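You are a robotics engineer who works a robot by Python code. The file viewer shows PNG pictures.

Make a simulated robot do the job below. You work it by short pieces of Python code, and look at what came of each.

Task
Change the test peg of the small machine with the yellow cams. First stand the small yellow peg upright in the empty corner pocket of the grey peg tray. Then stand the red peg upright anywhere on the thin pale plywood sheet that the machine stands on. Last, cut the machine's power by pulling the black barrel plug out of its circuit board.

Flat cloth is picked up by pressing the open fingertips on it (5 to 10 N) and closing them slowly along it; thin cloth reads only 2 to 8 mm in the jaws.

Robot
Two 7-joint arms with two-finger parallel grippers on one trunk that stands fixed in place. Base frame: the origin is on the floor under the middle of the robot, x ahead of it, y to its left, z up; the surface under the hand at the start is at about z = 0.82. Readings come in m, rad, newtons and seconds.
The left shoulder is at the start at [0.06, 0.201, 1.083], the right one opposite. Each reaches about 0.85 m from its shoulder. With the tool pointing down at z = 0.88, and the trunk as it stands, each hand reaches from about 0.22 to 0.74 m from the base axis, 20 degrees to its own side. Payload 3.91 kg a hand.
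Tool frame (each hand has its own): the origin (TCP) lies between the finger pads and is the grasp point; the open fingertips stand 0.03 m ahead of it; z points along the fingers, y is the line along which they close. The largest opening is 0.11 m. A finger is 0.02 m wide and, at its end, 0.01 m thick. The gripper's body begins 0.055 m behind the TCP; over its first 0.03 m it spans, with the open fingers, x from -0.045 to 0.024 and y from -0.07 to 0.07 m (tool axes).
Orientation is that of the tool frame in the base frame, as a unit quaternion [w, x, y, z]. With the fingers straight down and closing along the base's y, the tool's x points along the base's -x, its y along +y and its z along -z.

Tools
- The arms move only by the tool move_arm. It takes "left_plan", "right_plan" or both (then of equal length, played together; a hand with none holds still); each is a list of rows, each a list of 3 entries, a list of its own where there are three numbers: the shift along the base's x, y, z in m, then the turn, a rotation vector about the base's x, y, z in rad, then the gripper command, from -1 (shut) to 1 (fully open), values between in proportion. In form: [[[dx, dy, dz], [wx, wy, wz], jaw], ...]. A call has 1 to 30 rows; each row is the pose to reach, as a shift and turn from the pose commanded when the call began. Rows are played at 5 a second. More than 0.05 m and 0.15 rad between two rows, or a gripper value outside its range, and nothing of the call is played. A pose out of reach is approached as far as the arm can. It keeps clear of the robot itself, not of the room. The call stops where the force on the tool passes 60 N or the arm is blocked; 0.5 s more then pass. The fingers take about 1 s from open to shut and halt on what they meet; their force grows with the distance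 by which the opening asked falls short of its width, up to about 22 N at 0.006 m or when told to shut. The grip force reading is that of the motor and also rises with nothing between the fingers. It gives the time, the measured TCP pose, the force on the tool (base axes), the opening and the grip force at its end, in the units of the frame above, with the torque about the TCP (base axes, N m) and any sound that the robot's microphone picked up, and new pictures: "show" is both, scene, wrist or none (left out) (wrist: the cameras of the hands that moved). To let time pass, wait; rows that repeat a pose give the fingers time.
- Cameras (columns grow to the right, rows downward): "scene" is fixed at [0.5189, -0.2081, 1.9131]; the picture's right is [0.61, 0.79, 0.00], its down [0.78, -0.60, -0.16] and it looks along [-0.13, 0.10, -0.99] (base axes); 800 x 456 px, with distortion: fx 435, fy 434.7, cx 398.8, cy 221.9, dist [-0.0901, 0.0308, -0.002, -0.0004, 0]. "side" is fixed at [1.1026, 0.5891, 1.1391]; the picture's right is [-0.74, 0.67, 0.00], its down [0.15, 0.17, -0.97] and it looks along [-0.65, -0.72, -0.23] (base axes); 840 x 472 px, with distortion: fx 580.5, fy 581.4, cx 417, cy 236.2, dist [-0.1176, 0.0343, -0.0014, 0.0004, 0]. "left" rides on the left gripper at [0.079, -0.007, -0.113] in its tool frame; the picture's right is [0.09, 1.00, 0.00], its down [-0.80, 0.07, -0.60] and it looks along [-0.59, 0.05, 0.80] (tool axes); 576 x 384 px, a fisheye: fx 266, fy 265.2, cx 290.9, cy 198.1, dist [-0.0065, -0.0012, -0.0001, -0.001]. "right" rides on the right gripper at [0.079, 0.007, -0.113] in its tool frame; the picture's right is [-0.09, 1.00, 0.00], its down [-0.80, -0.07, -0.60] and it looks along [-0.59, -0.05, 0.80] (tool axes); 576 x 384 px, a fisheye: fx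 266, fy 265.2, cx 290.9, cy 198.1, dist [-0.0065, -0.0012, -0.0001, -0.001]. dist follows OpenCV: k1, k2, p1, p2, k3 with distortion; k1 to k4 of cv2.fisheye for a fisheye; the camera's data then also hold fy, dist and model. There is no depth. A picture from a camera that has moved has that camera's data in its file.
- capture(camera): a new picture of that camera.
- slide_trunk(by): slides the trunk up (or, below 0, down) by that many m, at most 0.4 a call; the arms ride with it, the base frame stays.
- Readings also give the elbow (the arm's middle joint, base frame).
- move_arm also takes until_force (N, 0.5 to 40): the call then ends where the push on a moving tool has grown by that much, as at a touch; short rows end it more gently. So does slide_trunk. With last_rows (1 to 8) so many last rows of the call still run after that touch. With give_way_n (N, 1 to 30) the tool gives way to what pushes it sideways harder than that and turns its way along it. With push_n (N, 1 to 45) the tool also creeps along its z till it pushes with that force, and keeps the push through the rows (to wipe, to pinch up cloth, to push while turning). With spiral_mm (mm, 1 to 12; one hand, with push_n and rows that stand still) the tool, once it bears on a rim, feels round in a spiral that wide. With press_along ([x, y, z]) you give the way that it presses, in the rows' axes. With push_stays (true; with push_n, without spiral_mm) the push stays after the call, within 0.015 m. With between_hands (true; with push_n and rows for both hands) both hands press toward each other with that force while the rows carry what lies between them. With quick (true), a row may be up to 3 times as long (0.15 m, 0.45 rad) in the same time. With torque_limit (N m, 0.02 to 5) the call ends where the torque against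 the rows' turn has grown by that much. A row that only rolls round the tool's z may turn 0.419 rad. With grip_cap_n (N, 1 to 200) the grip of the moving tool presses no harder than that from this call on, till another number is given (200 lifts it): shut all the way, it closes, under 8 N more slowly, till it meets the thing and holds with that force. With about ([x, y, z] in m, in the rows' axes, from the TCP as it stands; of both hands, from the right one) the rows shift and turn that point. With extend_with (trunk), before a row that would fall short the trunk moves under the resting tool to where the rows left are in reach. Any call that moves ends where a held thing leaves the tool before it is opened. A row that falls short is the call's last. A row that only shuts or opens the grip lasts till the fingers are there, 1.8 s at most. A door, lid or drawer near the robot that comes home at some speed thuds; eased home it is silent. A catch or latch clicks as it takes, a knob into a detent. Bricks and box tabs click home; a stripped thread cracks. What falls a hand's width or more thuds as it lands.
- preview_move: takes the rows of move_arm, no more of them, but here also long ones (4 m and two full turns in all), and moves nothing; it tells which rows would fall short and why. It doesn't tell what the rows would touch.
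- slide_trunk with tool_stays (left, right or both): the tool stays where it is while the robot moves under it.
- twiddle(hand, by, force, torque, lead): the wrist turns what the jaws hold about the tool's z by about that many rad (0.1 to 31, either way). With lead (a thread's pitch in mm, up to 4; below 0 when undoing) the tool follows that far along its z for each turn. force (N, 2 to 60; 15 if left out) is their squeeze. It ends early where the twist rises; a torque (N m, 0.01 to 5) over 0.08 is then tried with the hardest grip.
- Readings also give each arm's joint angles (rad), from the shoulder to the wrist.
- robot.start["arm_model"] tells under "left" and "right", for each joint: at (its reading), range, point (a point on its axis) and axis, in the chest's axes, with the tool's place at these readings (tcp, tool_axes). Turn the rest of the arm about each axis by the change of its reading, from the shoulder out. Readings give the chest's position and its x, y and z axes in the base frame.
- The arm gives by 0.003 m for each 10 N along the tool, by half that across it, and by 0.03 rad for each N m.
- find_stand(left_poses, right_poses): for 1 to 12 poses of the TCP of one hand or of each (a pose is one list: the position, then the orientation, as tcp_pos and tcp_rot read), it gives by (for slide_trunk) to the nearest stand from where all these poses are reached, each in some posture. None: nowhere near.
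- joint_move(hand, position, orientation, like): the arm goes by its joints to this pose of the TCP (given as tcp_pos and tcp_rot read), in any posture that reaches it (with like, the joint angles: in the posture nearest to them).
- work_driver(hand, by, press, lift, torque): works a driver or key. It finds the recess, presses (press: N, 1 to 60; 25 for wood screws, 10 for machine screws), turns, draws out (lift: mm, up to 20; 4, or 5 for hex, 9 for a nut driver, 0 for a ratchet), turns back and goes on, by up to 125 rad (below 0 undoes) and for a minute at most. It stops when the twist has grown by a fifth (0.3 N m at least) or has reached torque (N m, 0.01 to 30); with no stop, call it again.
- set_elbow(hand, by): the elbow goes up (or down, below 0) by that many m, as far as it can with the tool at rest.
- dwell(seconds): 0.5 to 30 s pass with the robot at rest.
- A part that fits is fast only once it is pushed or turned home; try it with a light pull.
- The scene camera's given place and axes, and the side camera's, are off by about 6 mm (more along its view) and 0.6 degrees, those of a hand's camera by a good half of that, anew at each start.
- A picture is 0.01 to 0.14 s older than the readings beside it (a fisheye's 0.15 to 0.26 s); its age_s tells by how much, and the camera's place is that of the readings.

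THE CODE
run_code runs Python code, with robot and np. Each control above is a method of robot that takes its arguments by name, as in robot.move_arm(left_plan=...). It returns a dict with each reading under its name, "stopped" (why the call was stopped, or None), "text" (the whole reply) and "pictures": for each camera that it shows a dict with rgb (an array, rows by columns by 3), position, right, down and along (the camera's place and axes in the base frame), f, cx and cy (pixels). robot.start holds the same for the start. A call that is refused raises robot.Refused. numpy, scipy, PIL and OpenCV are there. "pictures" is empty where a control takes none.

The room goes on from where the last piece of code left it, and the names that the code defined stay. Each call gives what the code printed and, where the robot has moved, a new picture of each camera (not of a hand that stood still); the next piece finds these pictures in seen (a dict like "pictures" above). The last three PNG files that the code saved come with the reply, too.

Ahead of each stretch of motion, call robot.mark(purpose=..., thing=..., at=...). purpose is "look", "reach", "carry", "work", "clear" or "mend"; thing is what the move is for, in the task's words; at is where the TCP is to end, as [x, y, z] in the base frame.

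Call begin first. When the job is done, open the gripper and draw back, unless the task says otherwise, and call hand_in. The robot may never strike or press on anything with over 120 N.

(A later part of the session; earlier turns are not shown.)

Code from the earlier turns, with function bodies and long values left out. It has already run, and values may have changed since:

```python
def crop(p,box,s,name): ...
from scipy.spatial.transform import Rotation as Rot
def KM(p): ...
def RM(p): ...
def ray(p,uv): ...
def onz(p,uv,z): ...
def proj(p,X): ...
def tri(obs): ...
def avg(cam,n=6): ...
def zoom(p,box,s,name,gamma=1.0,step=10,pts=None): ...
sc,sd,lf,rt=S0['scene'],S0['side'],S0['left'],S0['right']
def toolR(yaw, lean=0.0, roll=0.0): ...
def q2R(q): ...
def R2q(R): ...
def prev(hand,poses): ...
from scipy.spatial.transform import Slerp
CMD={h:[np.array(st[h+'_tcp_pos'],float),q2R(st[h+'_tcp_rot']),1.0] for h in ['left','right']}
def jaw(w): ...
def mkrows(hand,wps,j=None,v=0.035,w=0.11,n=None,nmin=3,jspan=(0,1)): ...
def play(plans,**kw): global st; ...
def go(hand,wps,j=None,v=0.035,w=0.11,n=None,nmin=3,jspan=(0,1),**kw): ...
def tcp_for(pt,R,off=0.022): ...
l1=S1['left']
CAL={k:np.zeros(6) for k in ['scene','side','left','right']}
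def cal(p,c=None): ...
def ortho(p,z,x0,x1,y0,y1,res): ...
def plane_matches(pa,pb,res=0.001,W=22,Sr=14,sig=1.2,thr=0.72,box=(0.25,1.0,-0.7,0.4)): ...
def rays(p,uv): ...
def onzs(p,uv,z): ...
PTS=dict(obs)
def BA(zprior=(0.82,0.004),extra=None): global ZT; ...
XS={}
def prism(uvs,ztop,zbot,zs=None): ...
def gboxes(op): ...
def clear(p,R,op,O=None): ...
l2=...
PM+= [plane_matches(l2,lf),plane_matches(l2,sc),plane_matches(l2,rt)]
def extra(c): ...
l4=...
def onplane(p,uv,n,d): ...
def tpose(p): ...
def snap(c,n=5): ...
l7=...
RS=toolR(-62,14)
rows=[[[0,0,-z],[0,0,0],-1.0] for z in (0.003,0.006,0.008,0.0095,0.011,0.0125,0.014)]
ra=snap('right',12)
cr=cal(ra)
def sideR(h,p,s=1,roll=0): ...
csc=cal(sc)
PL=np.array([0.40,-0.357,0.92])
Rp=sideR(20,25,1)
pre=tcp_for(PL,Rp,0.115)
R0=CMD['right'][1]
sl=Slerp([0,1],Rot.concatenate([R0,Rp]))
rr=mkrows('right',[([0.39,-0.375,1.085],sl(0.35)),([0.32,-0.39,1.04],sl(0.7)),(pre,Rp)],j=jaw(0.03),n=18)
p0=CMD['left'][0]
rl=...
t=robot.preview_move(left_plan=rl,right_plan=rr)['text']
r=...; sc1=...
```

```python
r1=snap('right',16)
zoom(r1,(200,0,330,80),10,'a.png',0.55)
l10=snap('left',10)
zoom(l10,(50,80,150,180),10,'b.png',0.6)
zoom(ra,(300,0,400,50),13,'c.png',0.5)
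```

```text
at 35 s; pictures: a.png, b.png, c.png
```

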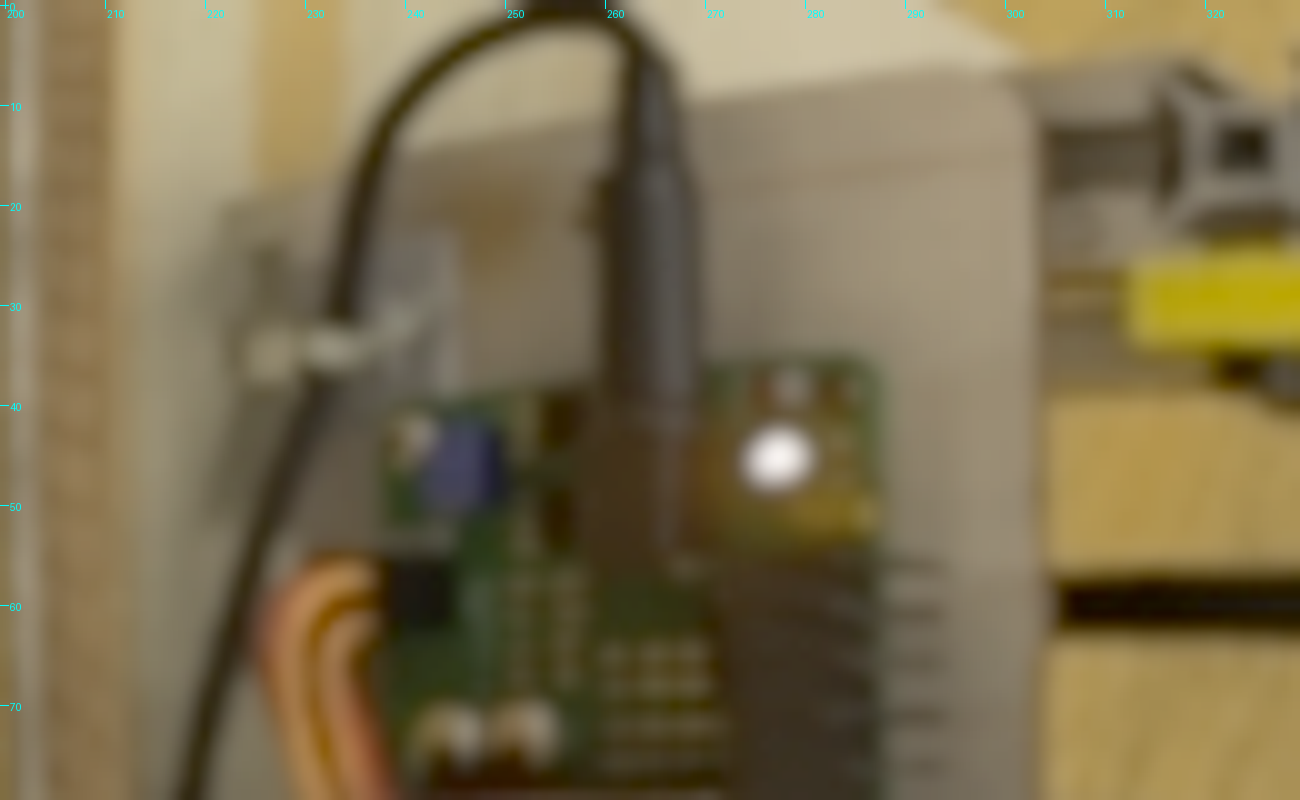

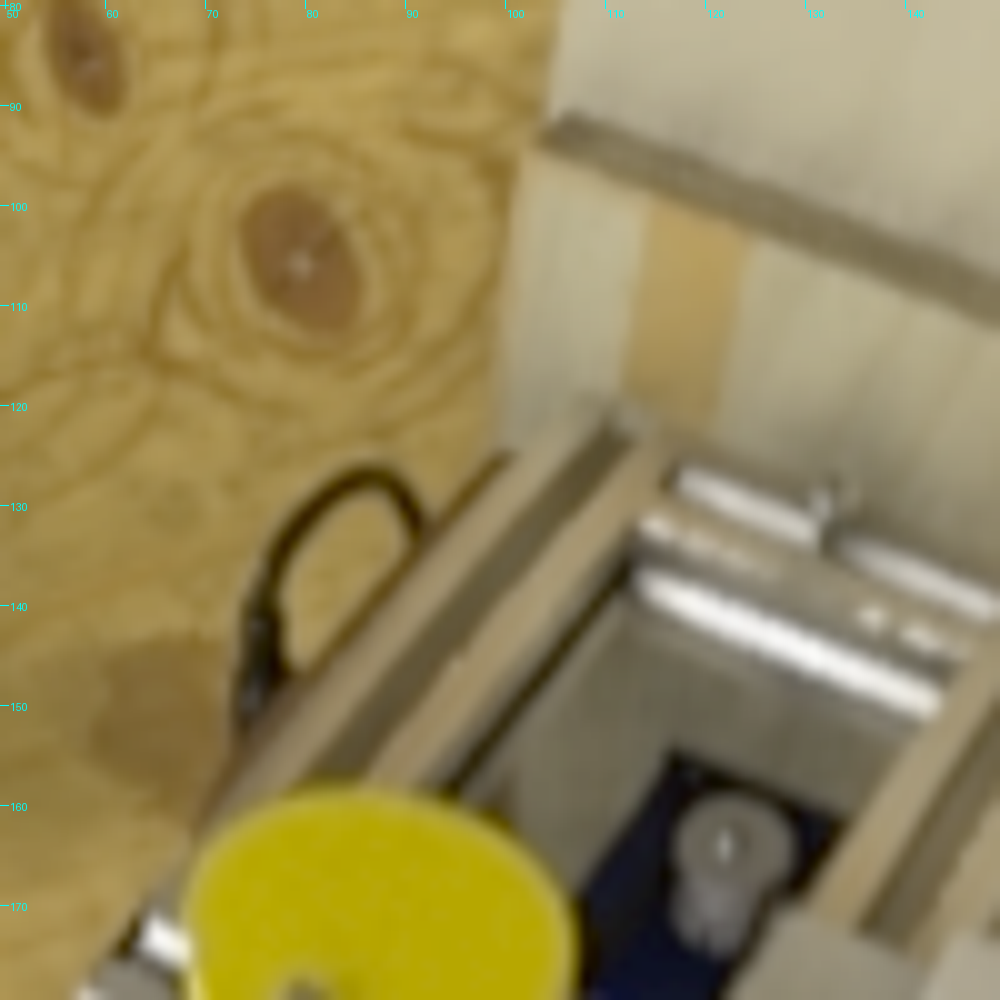

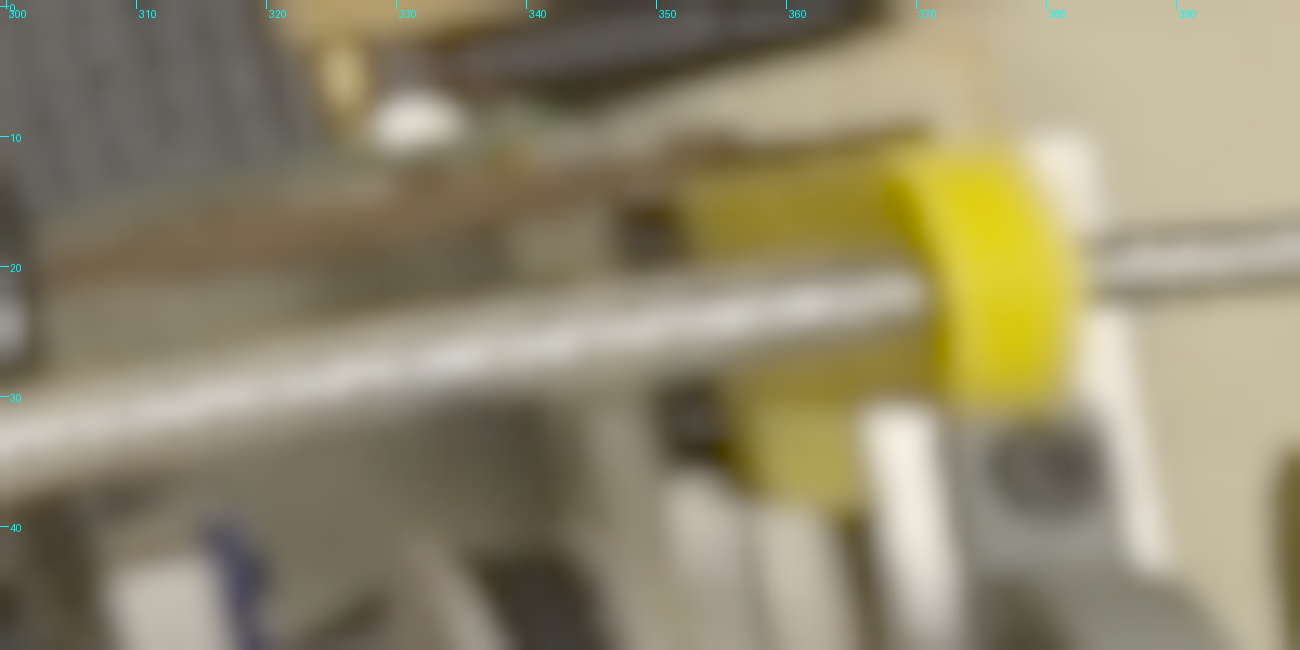

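```python
PM+=[plane_matches(r1,sc1),plane_matches(r1,l10),plane_matches(l10,sc1),plane_matches(l10,lf),plane_matches(l4,lf),plane_matches(l7,lf),plane_matches(r1,ra)]
print([len(m[2]) for m in PM])
PTS['knot']=[(l1,(33,96.5)),(sc,(329,252.5)),(l10,(79.5,105.7))]
PTS['rodR']=[(r1,(378.5,180.5)),(rt,(197,65)),(sc1,(293.3,316.8))]
PTS['led']=[(r1,(277.2,45.3)),(ra,(331.6,8.8)),(sc1,(331.8,272.8))]
PTS['plugend']=[(r1,(264.2,6)),(l10,(75.8,139))]
T2=tpose(l2);TR1=tpose(r1)
def extra(c):
    u=proj(cal(l2,c['left']),T2[0]+T2[1].apply([0.01,0,0.03]))[0]
    v=proj(cal(r1,c['right']),TR1[0]+TR1[1].apply([0.01,0,0.03]))[0]
    return np.r_[(u-[290.1,150.0])/[0.5,1.5],(v-[288.9,143.4])/[0.5,1.5]]
BA(extra=extra);print(extra(CAL))
for k in['rodL','rodR','led','plugend','knot']:print(k,XS[k])
d=XS['rodL']-XS['rodR'];ang=np.degrees(np.arctan2(-d[0],d[1]));print(ang)
mx=np.array([np.cos(np.radians(ang)),np.sin(np.radians(ang)),0]);my=np.array([-mx[1],mx[0],0])
def M(X): return np.array([X@mx,X@my,X[2]])
c1=cal(r1);cra=cal(ra);c10=cal(l10)
for k in['rodL','rodR','led','plugend','shaftL']:print(k,M(XS[k]))
for nm,uv,z in[('plug',(350,2.3),0.89),('plug',(338,4),0.89),('panel back',(355,11.5),0.925),('panel',(315,16),0.925)]: print(nm,M(onz(cra,uv,z)))
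px=XS['plugend']@mx
for nm,uv in dict(end=(264.2,6),shoulder=(264,17.5),front=(264.5,41),jack_end=(264,56.5),top=(269.3,30),bot=(259.6,30),loop=(255,0),loop2=(238,12),clip=(233,34),blue=(245,46),sink=(272,57),boardc=(287,35)).items(): print(nm,M(onplane(c1,uv,mx,px)))
for nm,uv in dict(panelc=(302,7),panelb=(238,15),mount=(245,22),screw=(259,20)).items(): print(nm,M(onplane(c1,uv,mx,px+0.012)))
for uv in[(75.8,139),(75.3,148)]:print(M(onz(c10,uv,XS['plugend'][2])))
for uv in[(100,125),(72,157)]:print(M(onplane(c10,uv,my,M(onplane(c1,(270,10),mx,px+0.012))[1])))
for uv in[(322,270),(315.5,277)]:print('sink',M(onz(cal(sc1),uv,0.915)))
```

```text
[1, 117, 96, 124, 76, 3, 108, 95, 108, 63, 22, 19, 13, 176, 45, 52, 14, 0]
scene [ 0.0002 -0.0004 -0.0013  0.0041  0.0114  0.005 ]
side [-0.0048 -0.0006  0.0026  0.0003  0.0008  0.0051]
left [ 0.0004 -0.0006  0.0006 -0.0029 -0.0008  0.0084]
right [ 0.0016 -0.0008  0.0039 -0.0069 -0.0004  0.0074]
ZT 0.8226148114705385 rms 0.3744747452173719 sd [0.0002 0.0003 0.0003 0.0006 0.0007 0.0005 0.0006 0.0005 0.0004 0.0012
 0.0012 0.0008 0.0003]
[ 1.3166 -1.1493 -6.7353  1.5569]
rodL [ 0.3991 -0.2164  1.0011]
rodR [ 0.4291 -0.4078  1.0018]
led [ 0.392  -0.2925  0.9087]
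plugend [ 0.3831 -0.2537  0.8971]
knot [ 0.3363 -0.2759  0.821 ]
8.882358892893054
rodL [ 0.3609 -0.2754  1.0011]
rodR [ 0.3609 -0.4691  1.0018]
led [ 0.3422 -0.3495  0.9087]
plugend [ 0.3393 -0.3098  0.8971]
shaftL [ 0.3964 -0.2716  0.9726]
plug [ 0.3367 -0.3244  0.89  ]
plug [ 0.3367 -0.3382  0.89  ]
panel back [ 0.3491 -0.3298  0.925 ]
panel [ 0.3471 -0.3697  0.925 ]
end [ 0.3393 -0.3107  0.8978]
shoulder [ 0.3393 -0.3221  0.8975]
front [ 0.3393 -0.3448  0.8977]
jack_end [ 0.3393 -0.3594  0.8968]
top [ 0.3393 -0.3349  0.9027]
bot [ 0.3393 -0.3337  0.8928]
loop [ 0.3393 -0.3029  0.8883]
loop2 [ 0.3393 -0.3117  0.8694]
clip [ 0.3393 -0.3335  0.8632]
blue [ 0.3393 -0.3474  0.8767]
sink [ 0.3393 -0.3604  0.9049]
boardc [ 0.3393 -0.3412  0.9197]
panelc [ 0.3513 -0.3132  0.9287]
panelb [ 0.3513 -0.3114  0.8607]
mount [ 0.3513 -0.3205  0.869 ]
screw [ 0.3513 -0.3208  0.8849]
[ 0.339  -0.3073  0.8971]
[ 0.3376 -0.3231  0.8971]
[ 0.3501 -0.3122  0.8538]
[ 0.3491 -0.3122  0.9203]
sink [ 0.323  -0.3598  0.915 ]
sink [ 0.3235 -0.3815  0.915 ]
at 35 s; pictures: none, as the robot has not moved
```

```python
def W(a,b,z): return a*mx+b*my+np.array([0,0,z])
RG=sideR(ang,8,1);PG=W(0.338,-0.3305,0.8975)
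pre=tcp_for(PG,RG,0.055);g=tcp_for(PG,RG,0.026);print(PG,pre,g)
rows=mkrows('right',[(tcp_for(PG,RG,0.085)+[0,-0.012,0.008],sideR(ang+2,11,1)),(pre,RG)],j=jaw(0.023),v=0.022)
t=robot.preview_move(right_plan=rows)['text'];print(t,len(rows))
prev('right',[(pre,RG),(g,RG),(g+0.025*my,RG),(g+0.02*my-0.025*mx,RG),(tcp_for(W(0.305,-0.335,0.835),sideR(ang,55,1),0.026),sideR(ang,55,1))])
if 'every row' in t:
    robot.mark(purpose='reach',thing='black barrel plug',at=[float(x) for x in g])
    r=play({'right':rows})
    r2=snap('right',12);l11=snap('left',10);sc2=snap('scene',8);s11=snap('side',8)
    T=tpose(r2);print(M(T[0]+T[1].apply([0,0,0.03])))
    zoom(r2,(220,60,360,190),9,'a.png',0.55,pts=proj(cal(r2),[W(0.338,b,0.8975) for b in(-0.3448,-0.322,-0.311)]))
    zoom(l11,(30,90,130,190),10,'b.png',0.6)
    zoom(s11,(380,180,500,280),9,'c.png',0.6)
```

```text
[ 0.385  -0.2743  0.8975] [ 0.3312 -0.2828  0.9052] [ 0.3595 -0.2783  0.9011]
right hand would fall short: row 9 (row 9: the arm would meet the robot's body; short by 0.005 m and 0.0 rad; the last pose is in reach with the trunk moved by -0.05 m; with extend_with the robot looks for a place from which the rows are in reach) 9
right hand would fall short: row 4 (row 4: the arm would meet the robot's body; short by 0.004 m and 0.0 rad; another posture of the arm reaches the last pose; with extend_with the robot looks for a place from which the rows are in reach)
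at 35 s; pictures: scene, side
```

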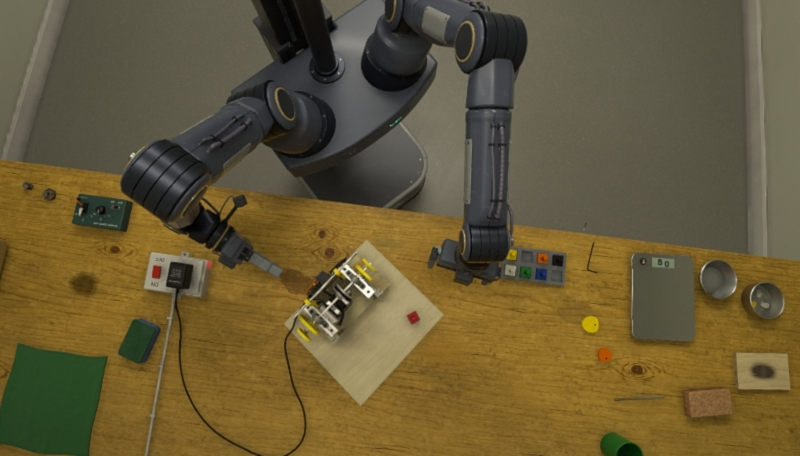

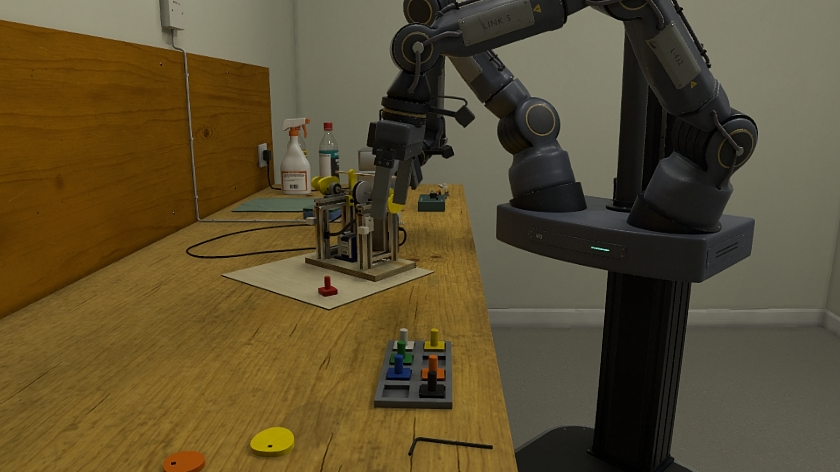

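```python
RG=sideR(ang+10,8,1);PG=W(0.338,-0.3295,0.8975)
pre=tcp_for(PG,RG,0.053);g=tcp_for(PG,RG,0.026);print(PG,pre,g)
rows=mkrows('right',[(tcp_for(PG,RG,0.08)+[0,-0.012,0.008],sideR(ang+10,11,1)),(pre,RG)],j=jaw(0.023),v=0.022)
t=robot.preview_move(right_plan=rows)['text'];print(t,len(rows))
prev('right',[(pre,RG),(g,RG),(g+0.025*my,RG),(g+0.02*my-0.025*mx,RG)])
if 'every row' in t:
    robot.mark(purpose='reach',thing='black barrel plug',at=[float(x) for x in g])
    r=play({'right':rows})
    r2=snap('right',12);l11=snap('left',10);sc2=snap('scene',8);s11=snap('side',8)
    T=tpose(r2);print(M(T[0]+T[1].apply([0,0,0.03])))
    zoom(r2,(220,60,360,190),9,'a.png',0.55,pts=proj(cal(r2),[W(0.338,b,0.8975) for b in(-0.3448,-0.322,-0.311)]))
    zoom(l11,(10,90,120,190),10,'b.png',0.6)
    zoom(s11,(380,180,500,280),9,'c.png',0.6)
```

```text
[ 0.3848 -0.2734  0.8975] [ 0.3352 -0.2903  0.9049] [ 0.3605 -0.2817  0.9011]
every row is in reach 8
right hand would fall short: row 4 (row 4: the arm would meet the robot's body; short by 0.013 m and 0.0 rad; the last pose is in reach with the trunk moved by -0.05 m; with extend_with the robot looks for a place from which the rows are in reach)
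right cmd [ 0.3352 -0.2903  0.9049] rot err [-0.0019  0.0041 -0.0012]
time: 36.4
left_tcp_pos: [0.5624, -0.0696, 1.0101]
left_tcp_rot: [0.078, 0.46, 0.884, -0.04]
left_ft_force: [-0.4, 0.0, -0.6]
left_ft_torque: [-0.01, 0.01, -0.03]
left_opening: 0.1095
left_finger_force: 0.0
left_joint angles: [-0.492, 0.967, 0.038, 1.117, -0.293, 1.086, -0.321]
left_elbow: [0.3061, 0.1431, 1.311]
right_tcp_pos: [0.3329, -0.2884, 0.9062]
right_tcp_rot: [0.381, 0.44, 0.615, 0.532]
right_ft_force: [0.5, 0.1, -0.3]
right_ft_torque: [-0.01, -0.03, -0.02]
right_opening: 0.023
right_finger_force: 0.1
right_joint angles: [0.756, 0.937, -0.443, 2.435, 1.822, 1.712, -1.995]
right_elbow: [0.2587, -0.4453, 1.2075]
right joints allow a turn about the tool's z of: [5.061, 0.0]
trunk travel left (down, up): [-0.528, 0.062]
chest position: [0.003, -0.0015, 1.0842]
chest axes: [[1.0, 0.0, -0.002], [0.0, 1.0, 0.0012], [0.002, -0.0012, 1.0]]
[ 0.3128 -0.3313  0.9015]
at 36 s; pictures: scene, right, side, a.png, b.png, c.png
```

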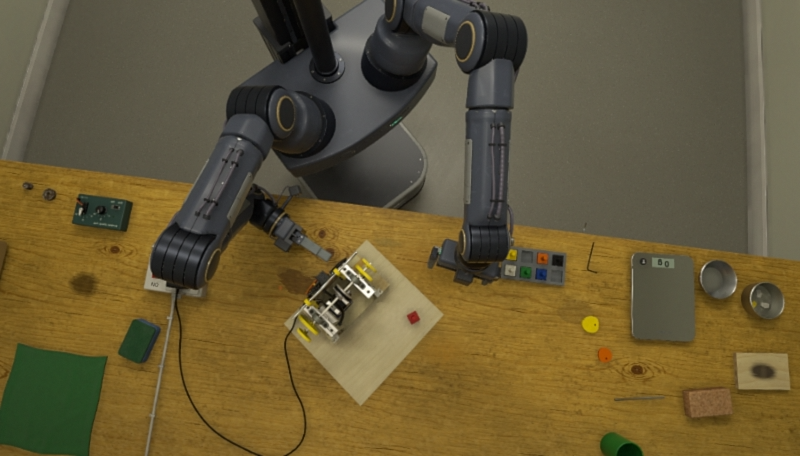

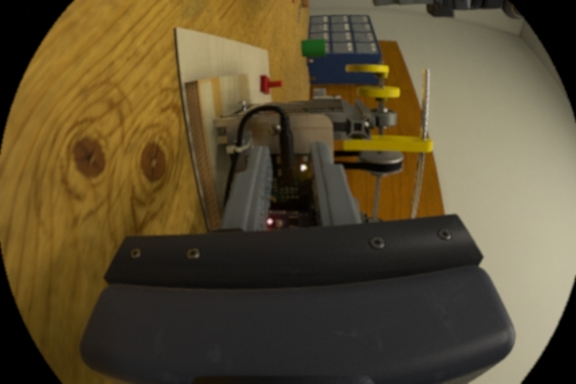

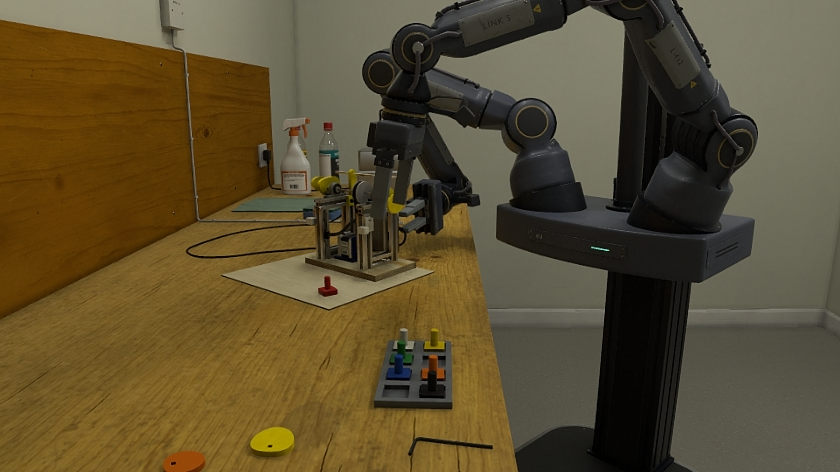

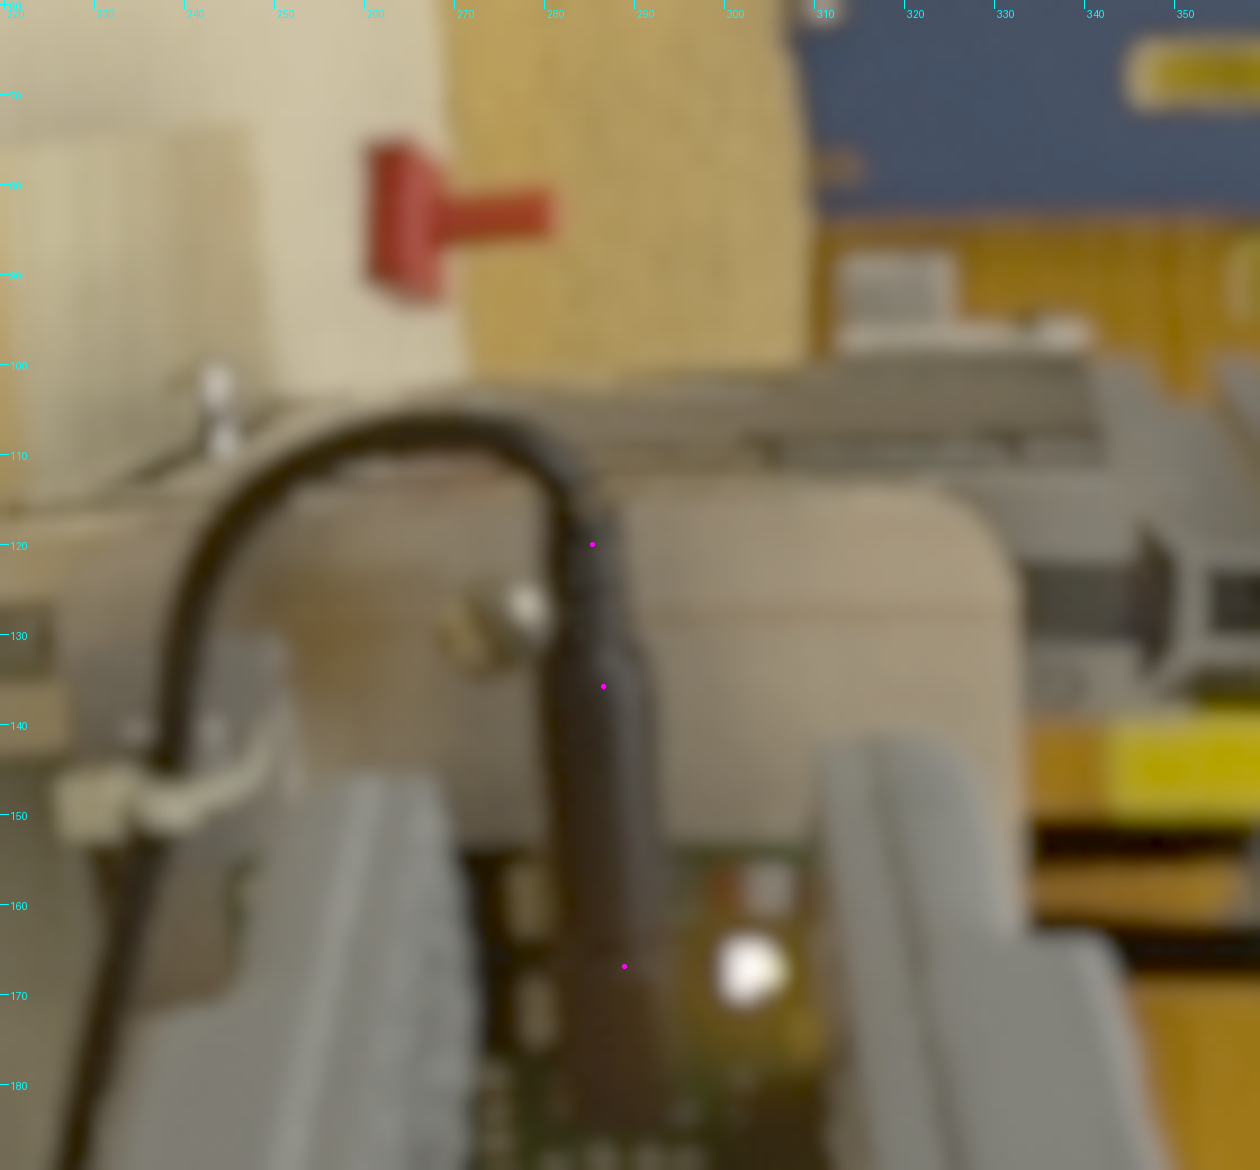

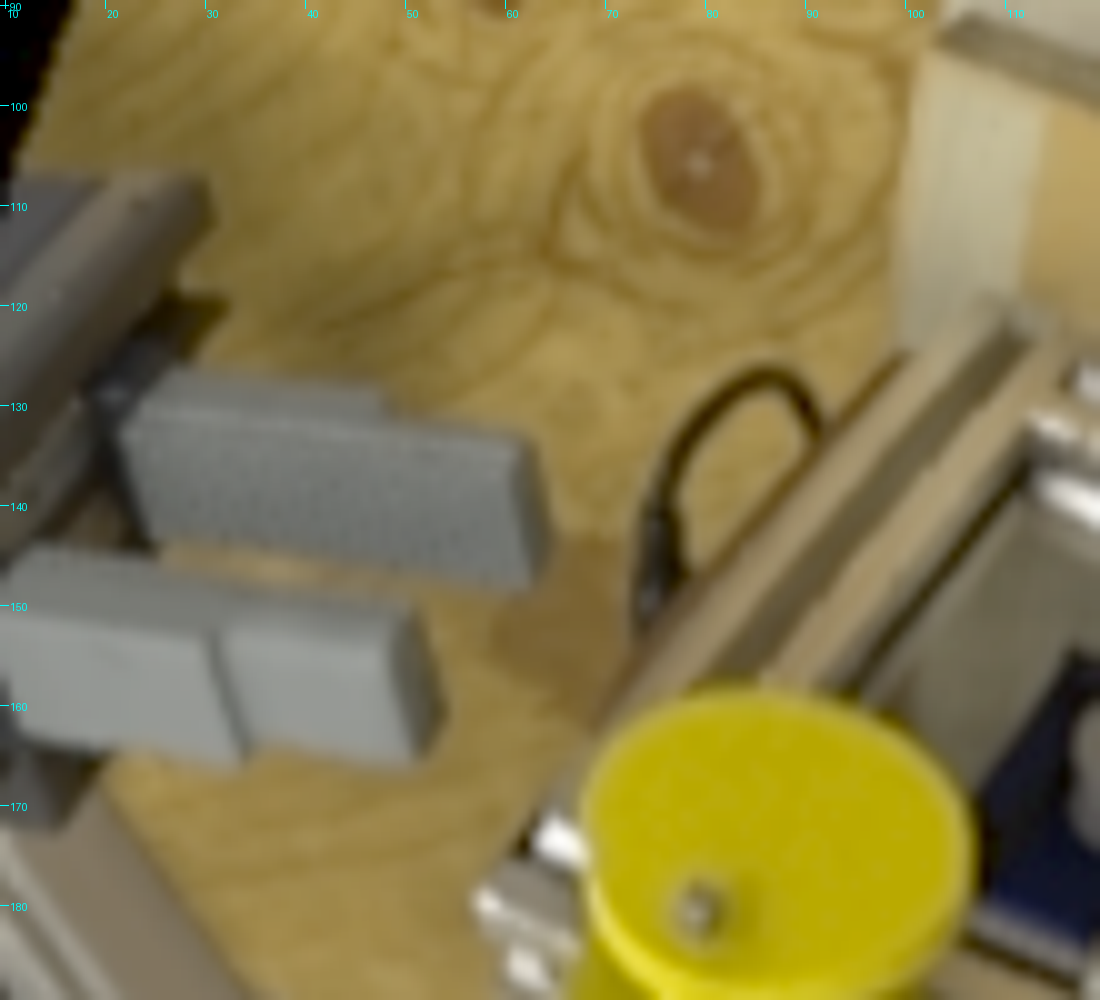

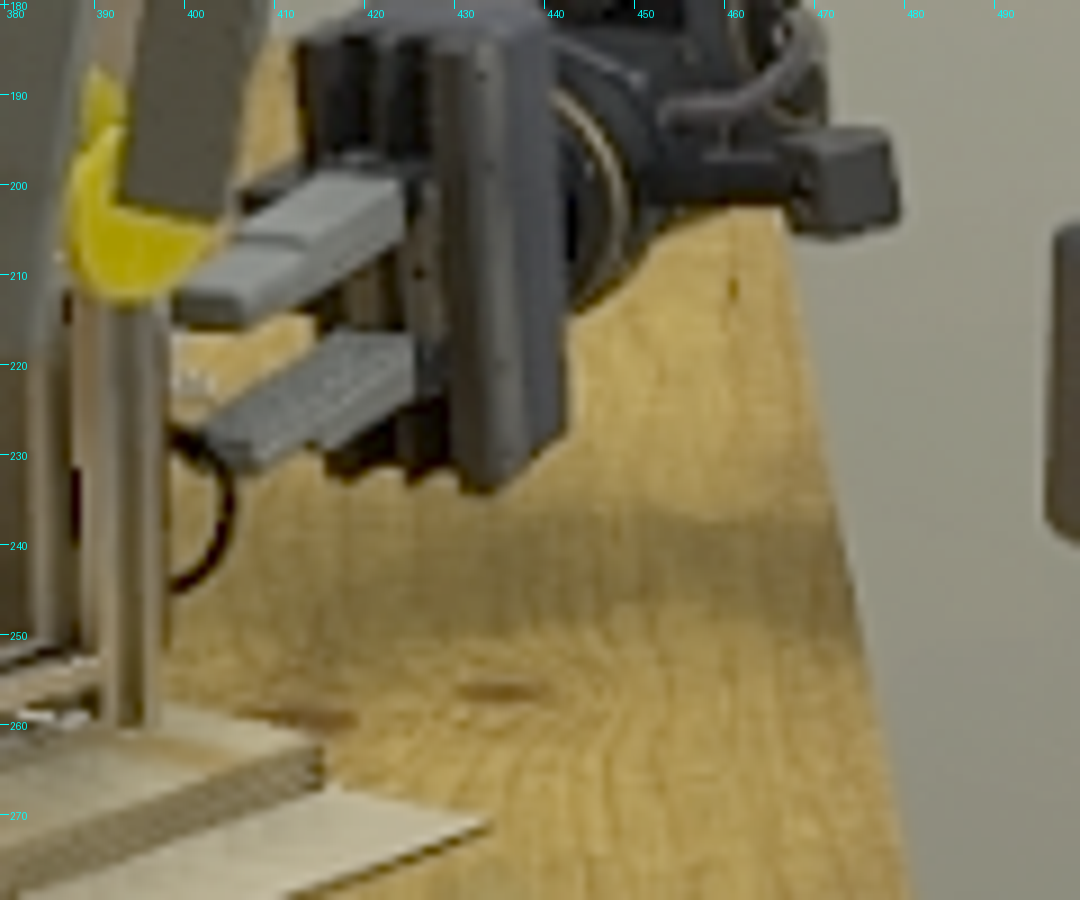

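```python
c2=cal(r2);c11=cal(l11);cs=cal(s11);csc2=cal(sc2)
T=tpose(r2)
for nm,t_,o in[('low',(0.01,-0.0115,0.03),[(c2,(268.3,145.3)),(c11,(60.8,134))]),('up',(0.01,0.0115,0.03),[(c2,(310,142)),(c11,(51.3,148.8))])]:
    X,e=tri(o);Xk=T[0]+T[1].apply(t_);print(nm,M(X),e,'kin',M(Xk),proj(c2,Xk),proj(c11,Xk),proj(cs,Xk))
for nm,o in dict(end=[(c2,(284.5,116)),(c11,(75.8,139.5))],end2=[(c2,(284.5,116)),(c1,(264.2,6))],sh=[(c2,(286,132)),(c1,(264,17.5))],led=[(c2,(302.8,167.2)),(c1,(277.2,45.3))],led2=[(c2,(302.8,167.2)),(cra,(331.6,8.8))],led3=[(c2,(302.8,167.2)),(csc2,(331.8,272.8))],
  tie=[(c2,(238.5,149)),(c1,(232.7,34.2))],loop=[(c2,(268,107.5)),(c11,(82,128.5))],btn=[(c2,(305,159)),(c1,(278.5,38))]).items():
    X,e=tri(o);print(nm,M(X),e)
for nm,uv in dict(end=(284.5,116),sh=(286,132),front=(288,163),top=(293,148),bot=(280.3,148)).items(): print(nm,M(onplane(c2,uv,mx,0.338)))
for nm,uv,d in[('board edge',(300,153.5),0.344),('screw',(274,129),0.346),('panel edge',(300,112.5),0.348),('tietip',(251,140),0.335)]: print(nm,M(onplane(c2,uv,mx,d)))
zoom(sc2,(300,235,365,290),18,'a.png',0.6,pts=proj(csc2,[T[0]+T[1].apply([x,0.0215,0.03]) for x in(-.01,.01)]+[W(0.338,b,0.8975) for b in(-0.3448,-0.322,-0.311)]))
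zoom(r2,(255,105,325,195),13,'b.png',0.4)
```

```text
low [ 0.3073 -0.3188  0.8912] [0.0014, 0.0014] kin [ 0.3095 -0.3217  0.8901] [[265.9635 147.5545]] [[ 62.1648 136.7753]] [[407.2607 229.1657]]
up [ 0.3107 -0.3195  0.9161] [0.0003, 0.0003] kin [ 0.3127 -0.3211  0.9129] [[305.2796 144.0969]] [[ 54.0725 148.426 ]] [[406.3387 218.2836]]
end [ 0.339  -0.3083  0.8969] [0.0001, 0.0001]
end2 [ 0.3432 -0.3093  0.8959] [0.0004, 0.0004]
sh [ 0.3429 -0.3209  0.8959] [0.0006, 0.0006]
led [ 0.3475 -0.3488  0.906 ] [0.0001, 0.0001]
led2 [ 0.3423 -0.348   0.9066] [0.0012, 0.0012]
led3 [ 0.3431 -0.3483  0.9068] [0.0012, 0.0012]
tie [ 0.345  -0.3324  0.8588] [0.0002, 0.0002]
loop [ 0.3402 -0.3011  0.8849] [0.0014, 0.0014]
btn [ 0.3464 -0.3421  0.9081] [0.0002, 0.0002]
end [ 0.338  -0.3082  0.8971]
sh [ 0.338  -0.3194  0.8973]
front [ 0.338  -0.3419  0.8971]
top [ 0.338  -0.3309  0.9013]
bot [ 0.338  -0.3307  0.8925]
board edge [ 0.344  -0.3369  0.9051]
screw [ 0.346  -0.3186  0.8873]
panel edge [ 0.348  -0.3078  0.9063]
tietip [ 0.335  -0.3232  0.873 ]
at 36 s; pictures: a.png, b.png
```

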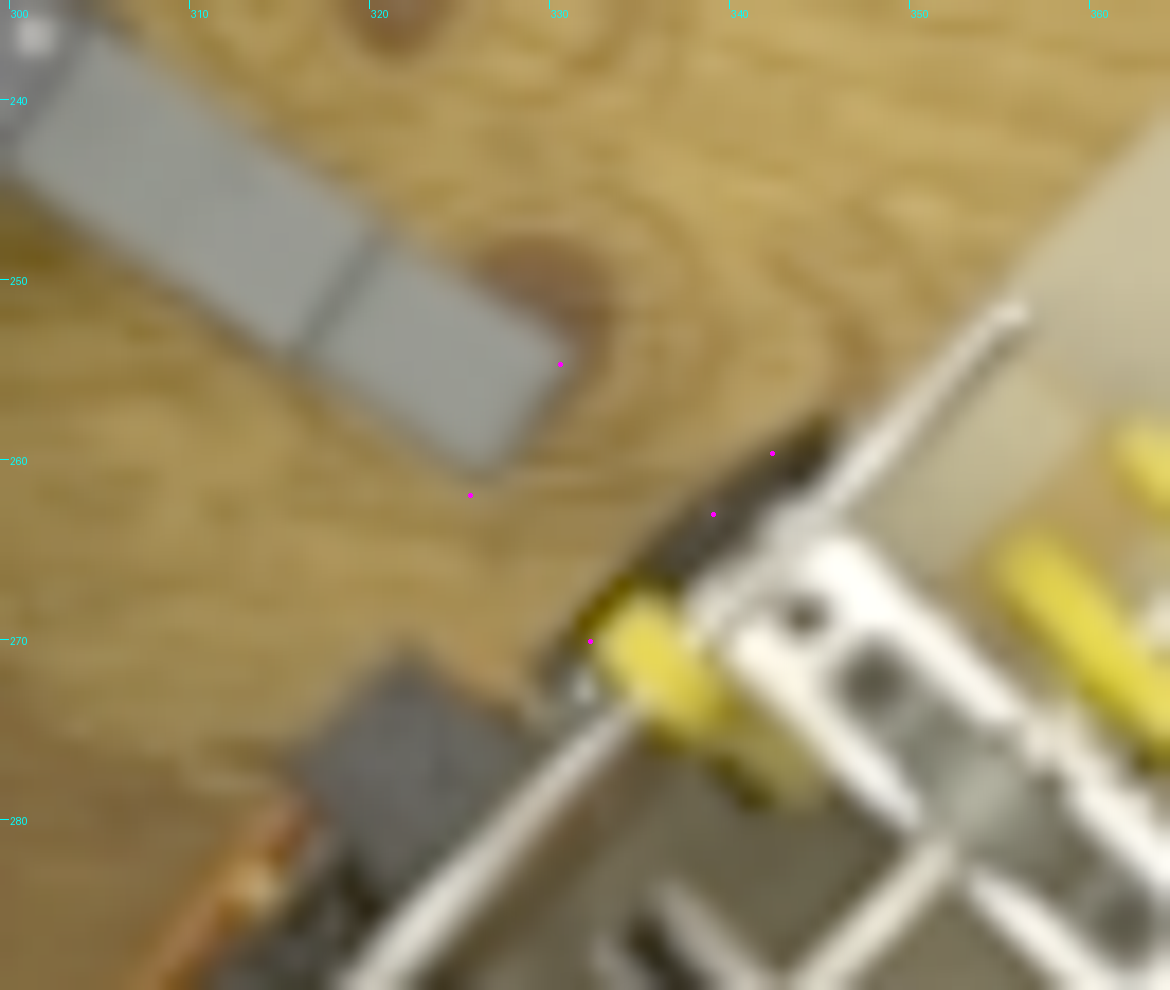

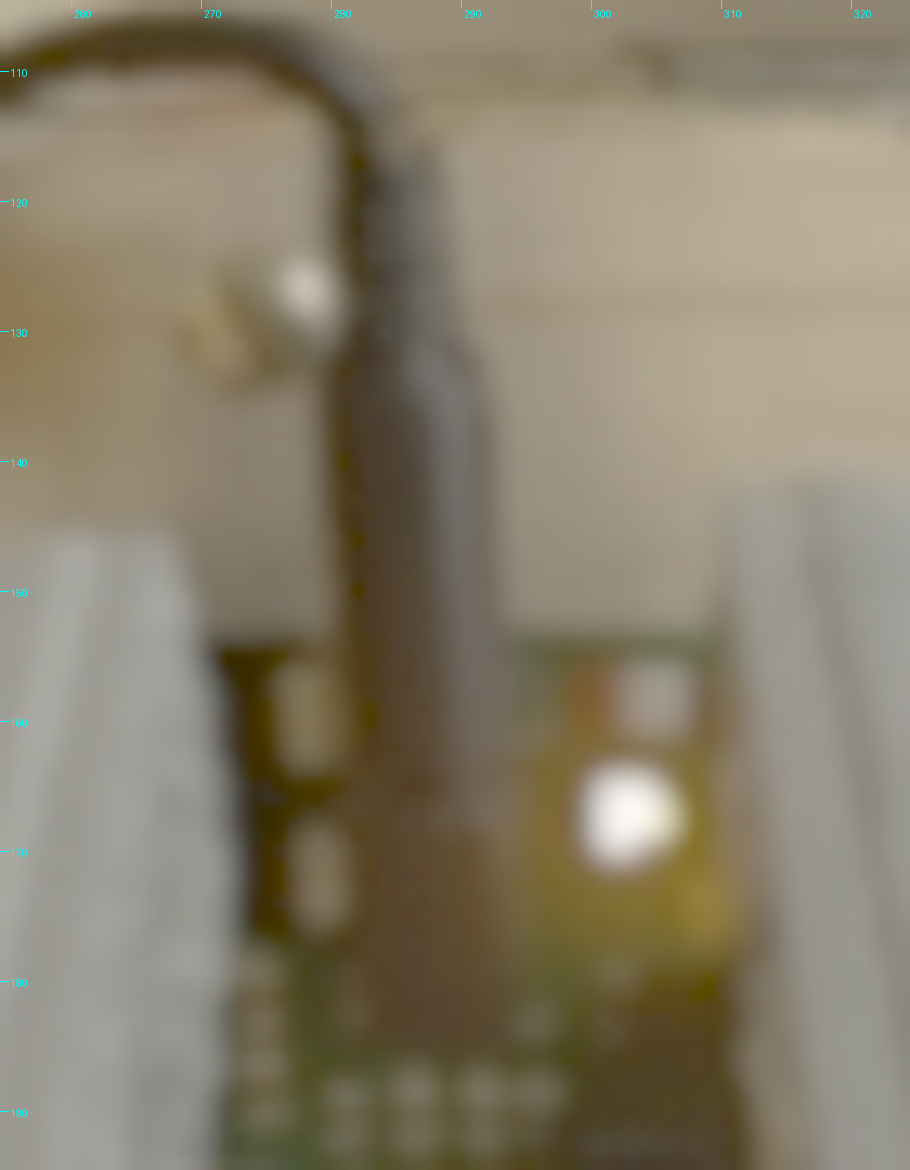

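```python
p0=CMD['right'][0];g=p0+W(0.030,0.0035,-0.007)
robot.mark(purpose='reach',thing='black barrel plug',at=[float(x) for x in g])
r=go('right',[(p0+W(0.015,0.0025,-0.005),RG),(g,RG)],j=jaw(0.0195),n=7,jspan=(0,0.15),until_force=3.5)
r3=snap('right',12);l12=snap('left',10);sc3=snap('scene',8)
T=tpose(r3);print(M(T[0]+T[1].apply([0,0,0.03])))
zoom(r3,(220,100,350,215),10,'a.png',0.5)
zoom(l12,(30,100,120,190),12,'b.png',0.6)
zoom(sc3,(300,235,365,290),18,'c.png',0.6,pts=proj(csc2,[W(0.338,b,0.8975) for b in(-0.3448,-0.322,-0.311)]))
```

```text
right cmd [ 0.3643 -0.2823  0.8979] rot err [-0.0019  0.0041 -0.0012]
time: 38.3
left_tcp_pos: [0.5624, -0.0697, 1.0102]
left_tcp_rot: [0.078, 0.46, 0.884, -0.04]
left_ft_force: [0.3, -0.9, 0.0]
left_ft_torque: [0.0, 0.01, 0.02]
left_opening: 0.1095
left_finger_force: 0.0
left_joint angles: [-0.492, 0.967, 0.038, 1.117, -0.293, 1.086, -0.321]
left_elbow: [0.3061, 0.1431, 1.311]
right_tcp_pos: [0.3625, -0.2821, 0.8987]
right_tcp_rot: [0.381, 0.44, 0.615, 0.532]
right_ft_force: [-0.3, -0.4, 0.0]
right_ft_torque: [-0.01, 0.0, -0.01]
right_opening: 0.0199
right_finger_force: 0.2
right_joint angles: [0.693, 0.946, -0.372, 2.395, 1.941, 1.663, -1.955]
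right_elbow: [0.2704, -0.4341, 1.2097]
right joints allow a turn about the tool's z of: [5.061, -1.222]
trunk travel left (down, up): [-0.528, 0.062]
chest position: [0.003, -0.0015, 1.0842]
chest axes: [[1.0, 0.0, -0.002], [0.0, 1.0, 0.0012], [0.002, -0.0012, 1.0]]
[ 0.3426 -0.3297  0.8938]
at 38 s; pictures: scene, right, side, a.png, b.png, c.png
```

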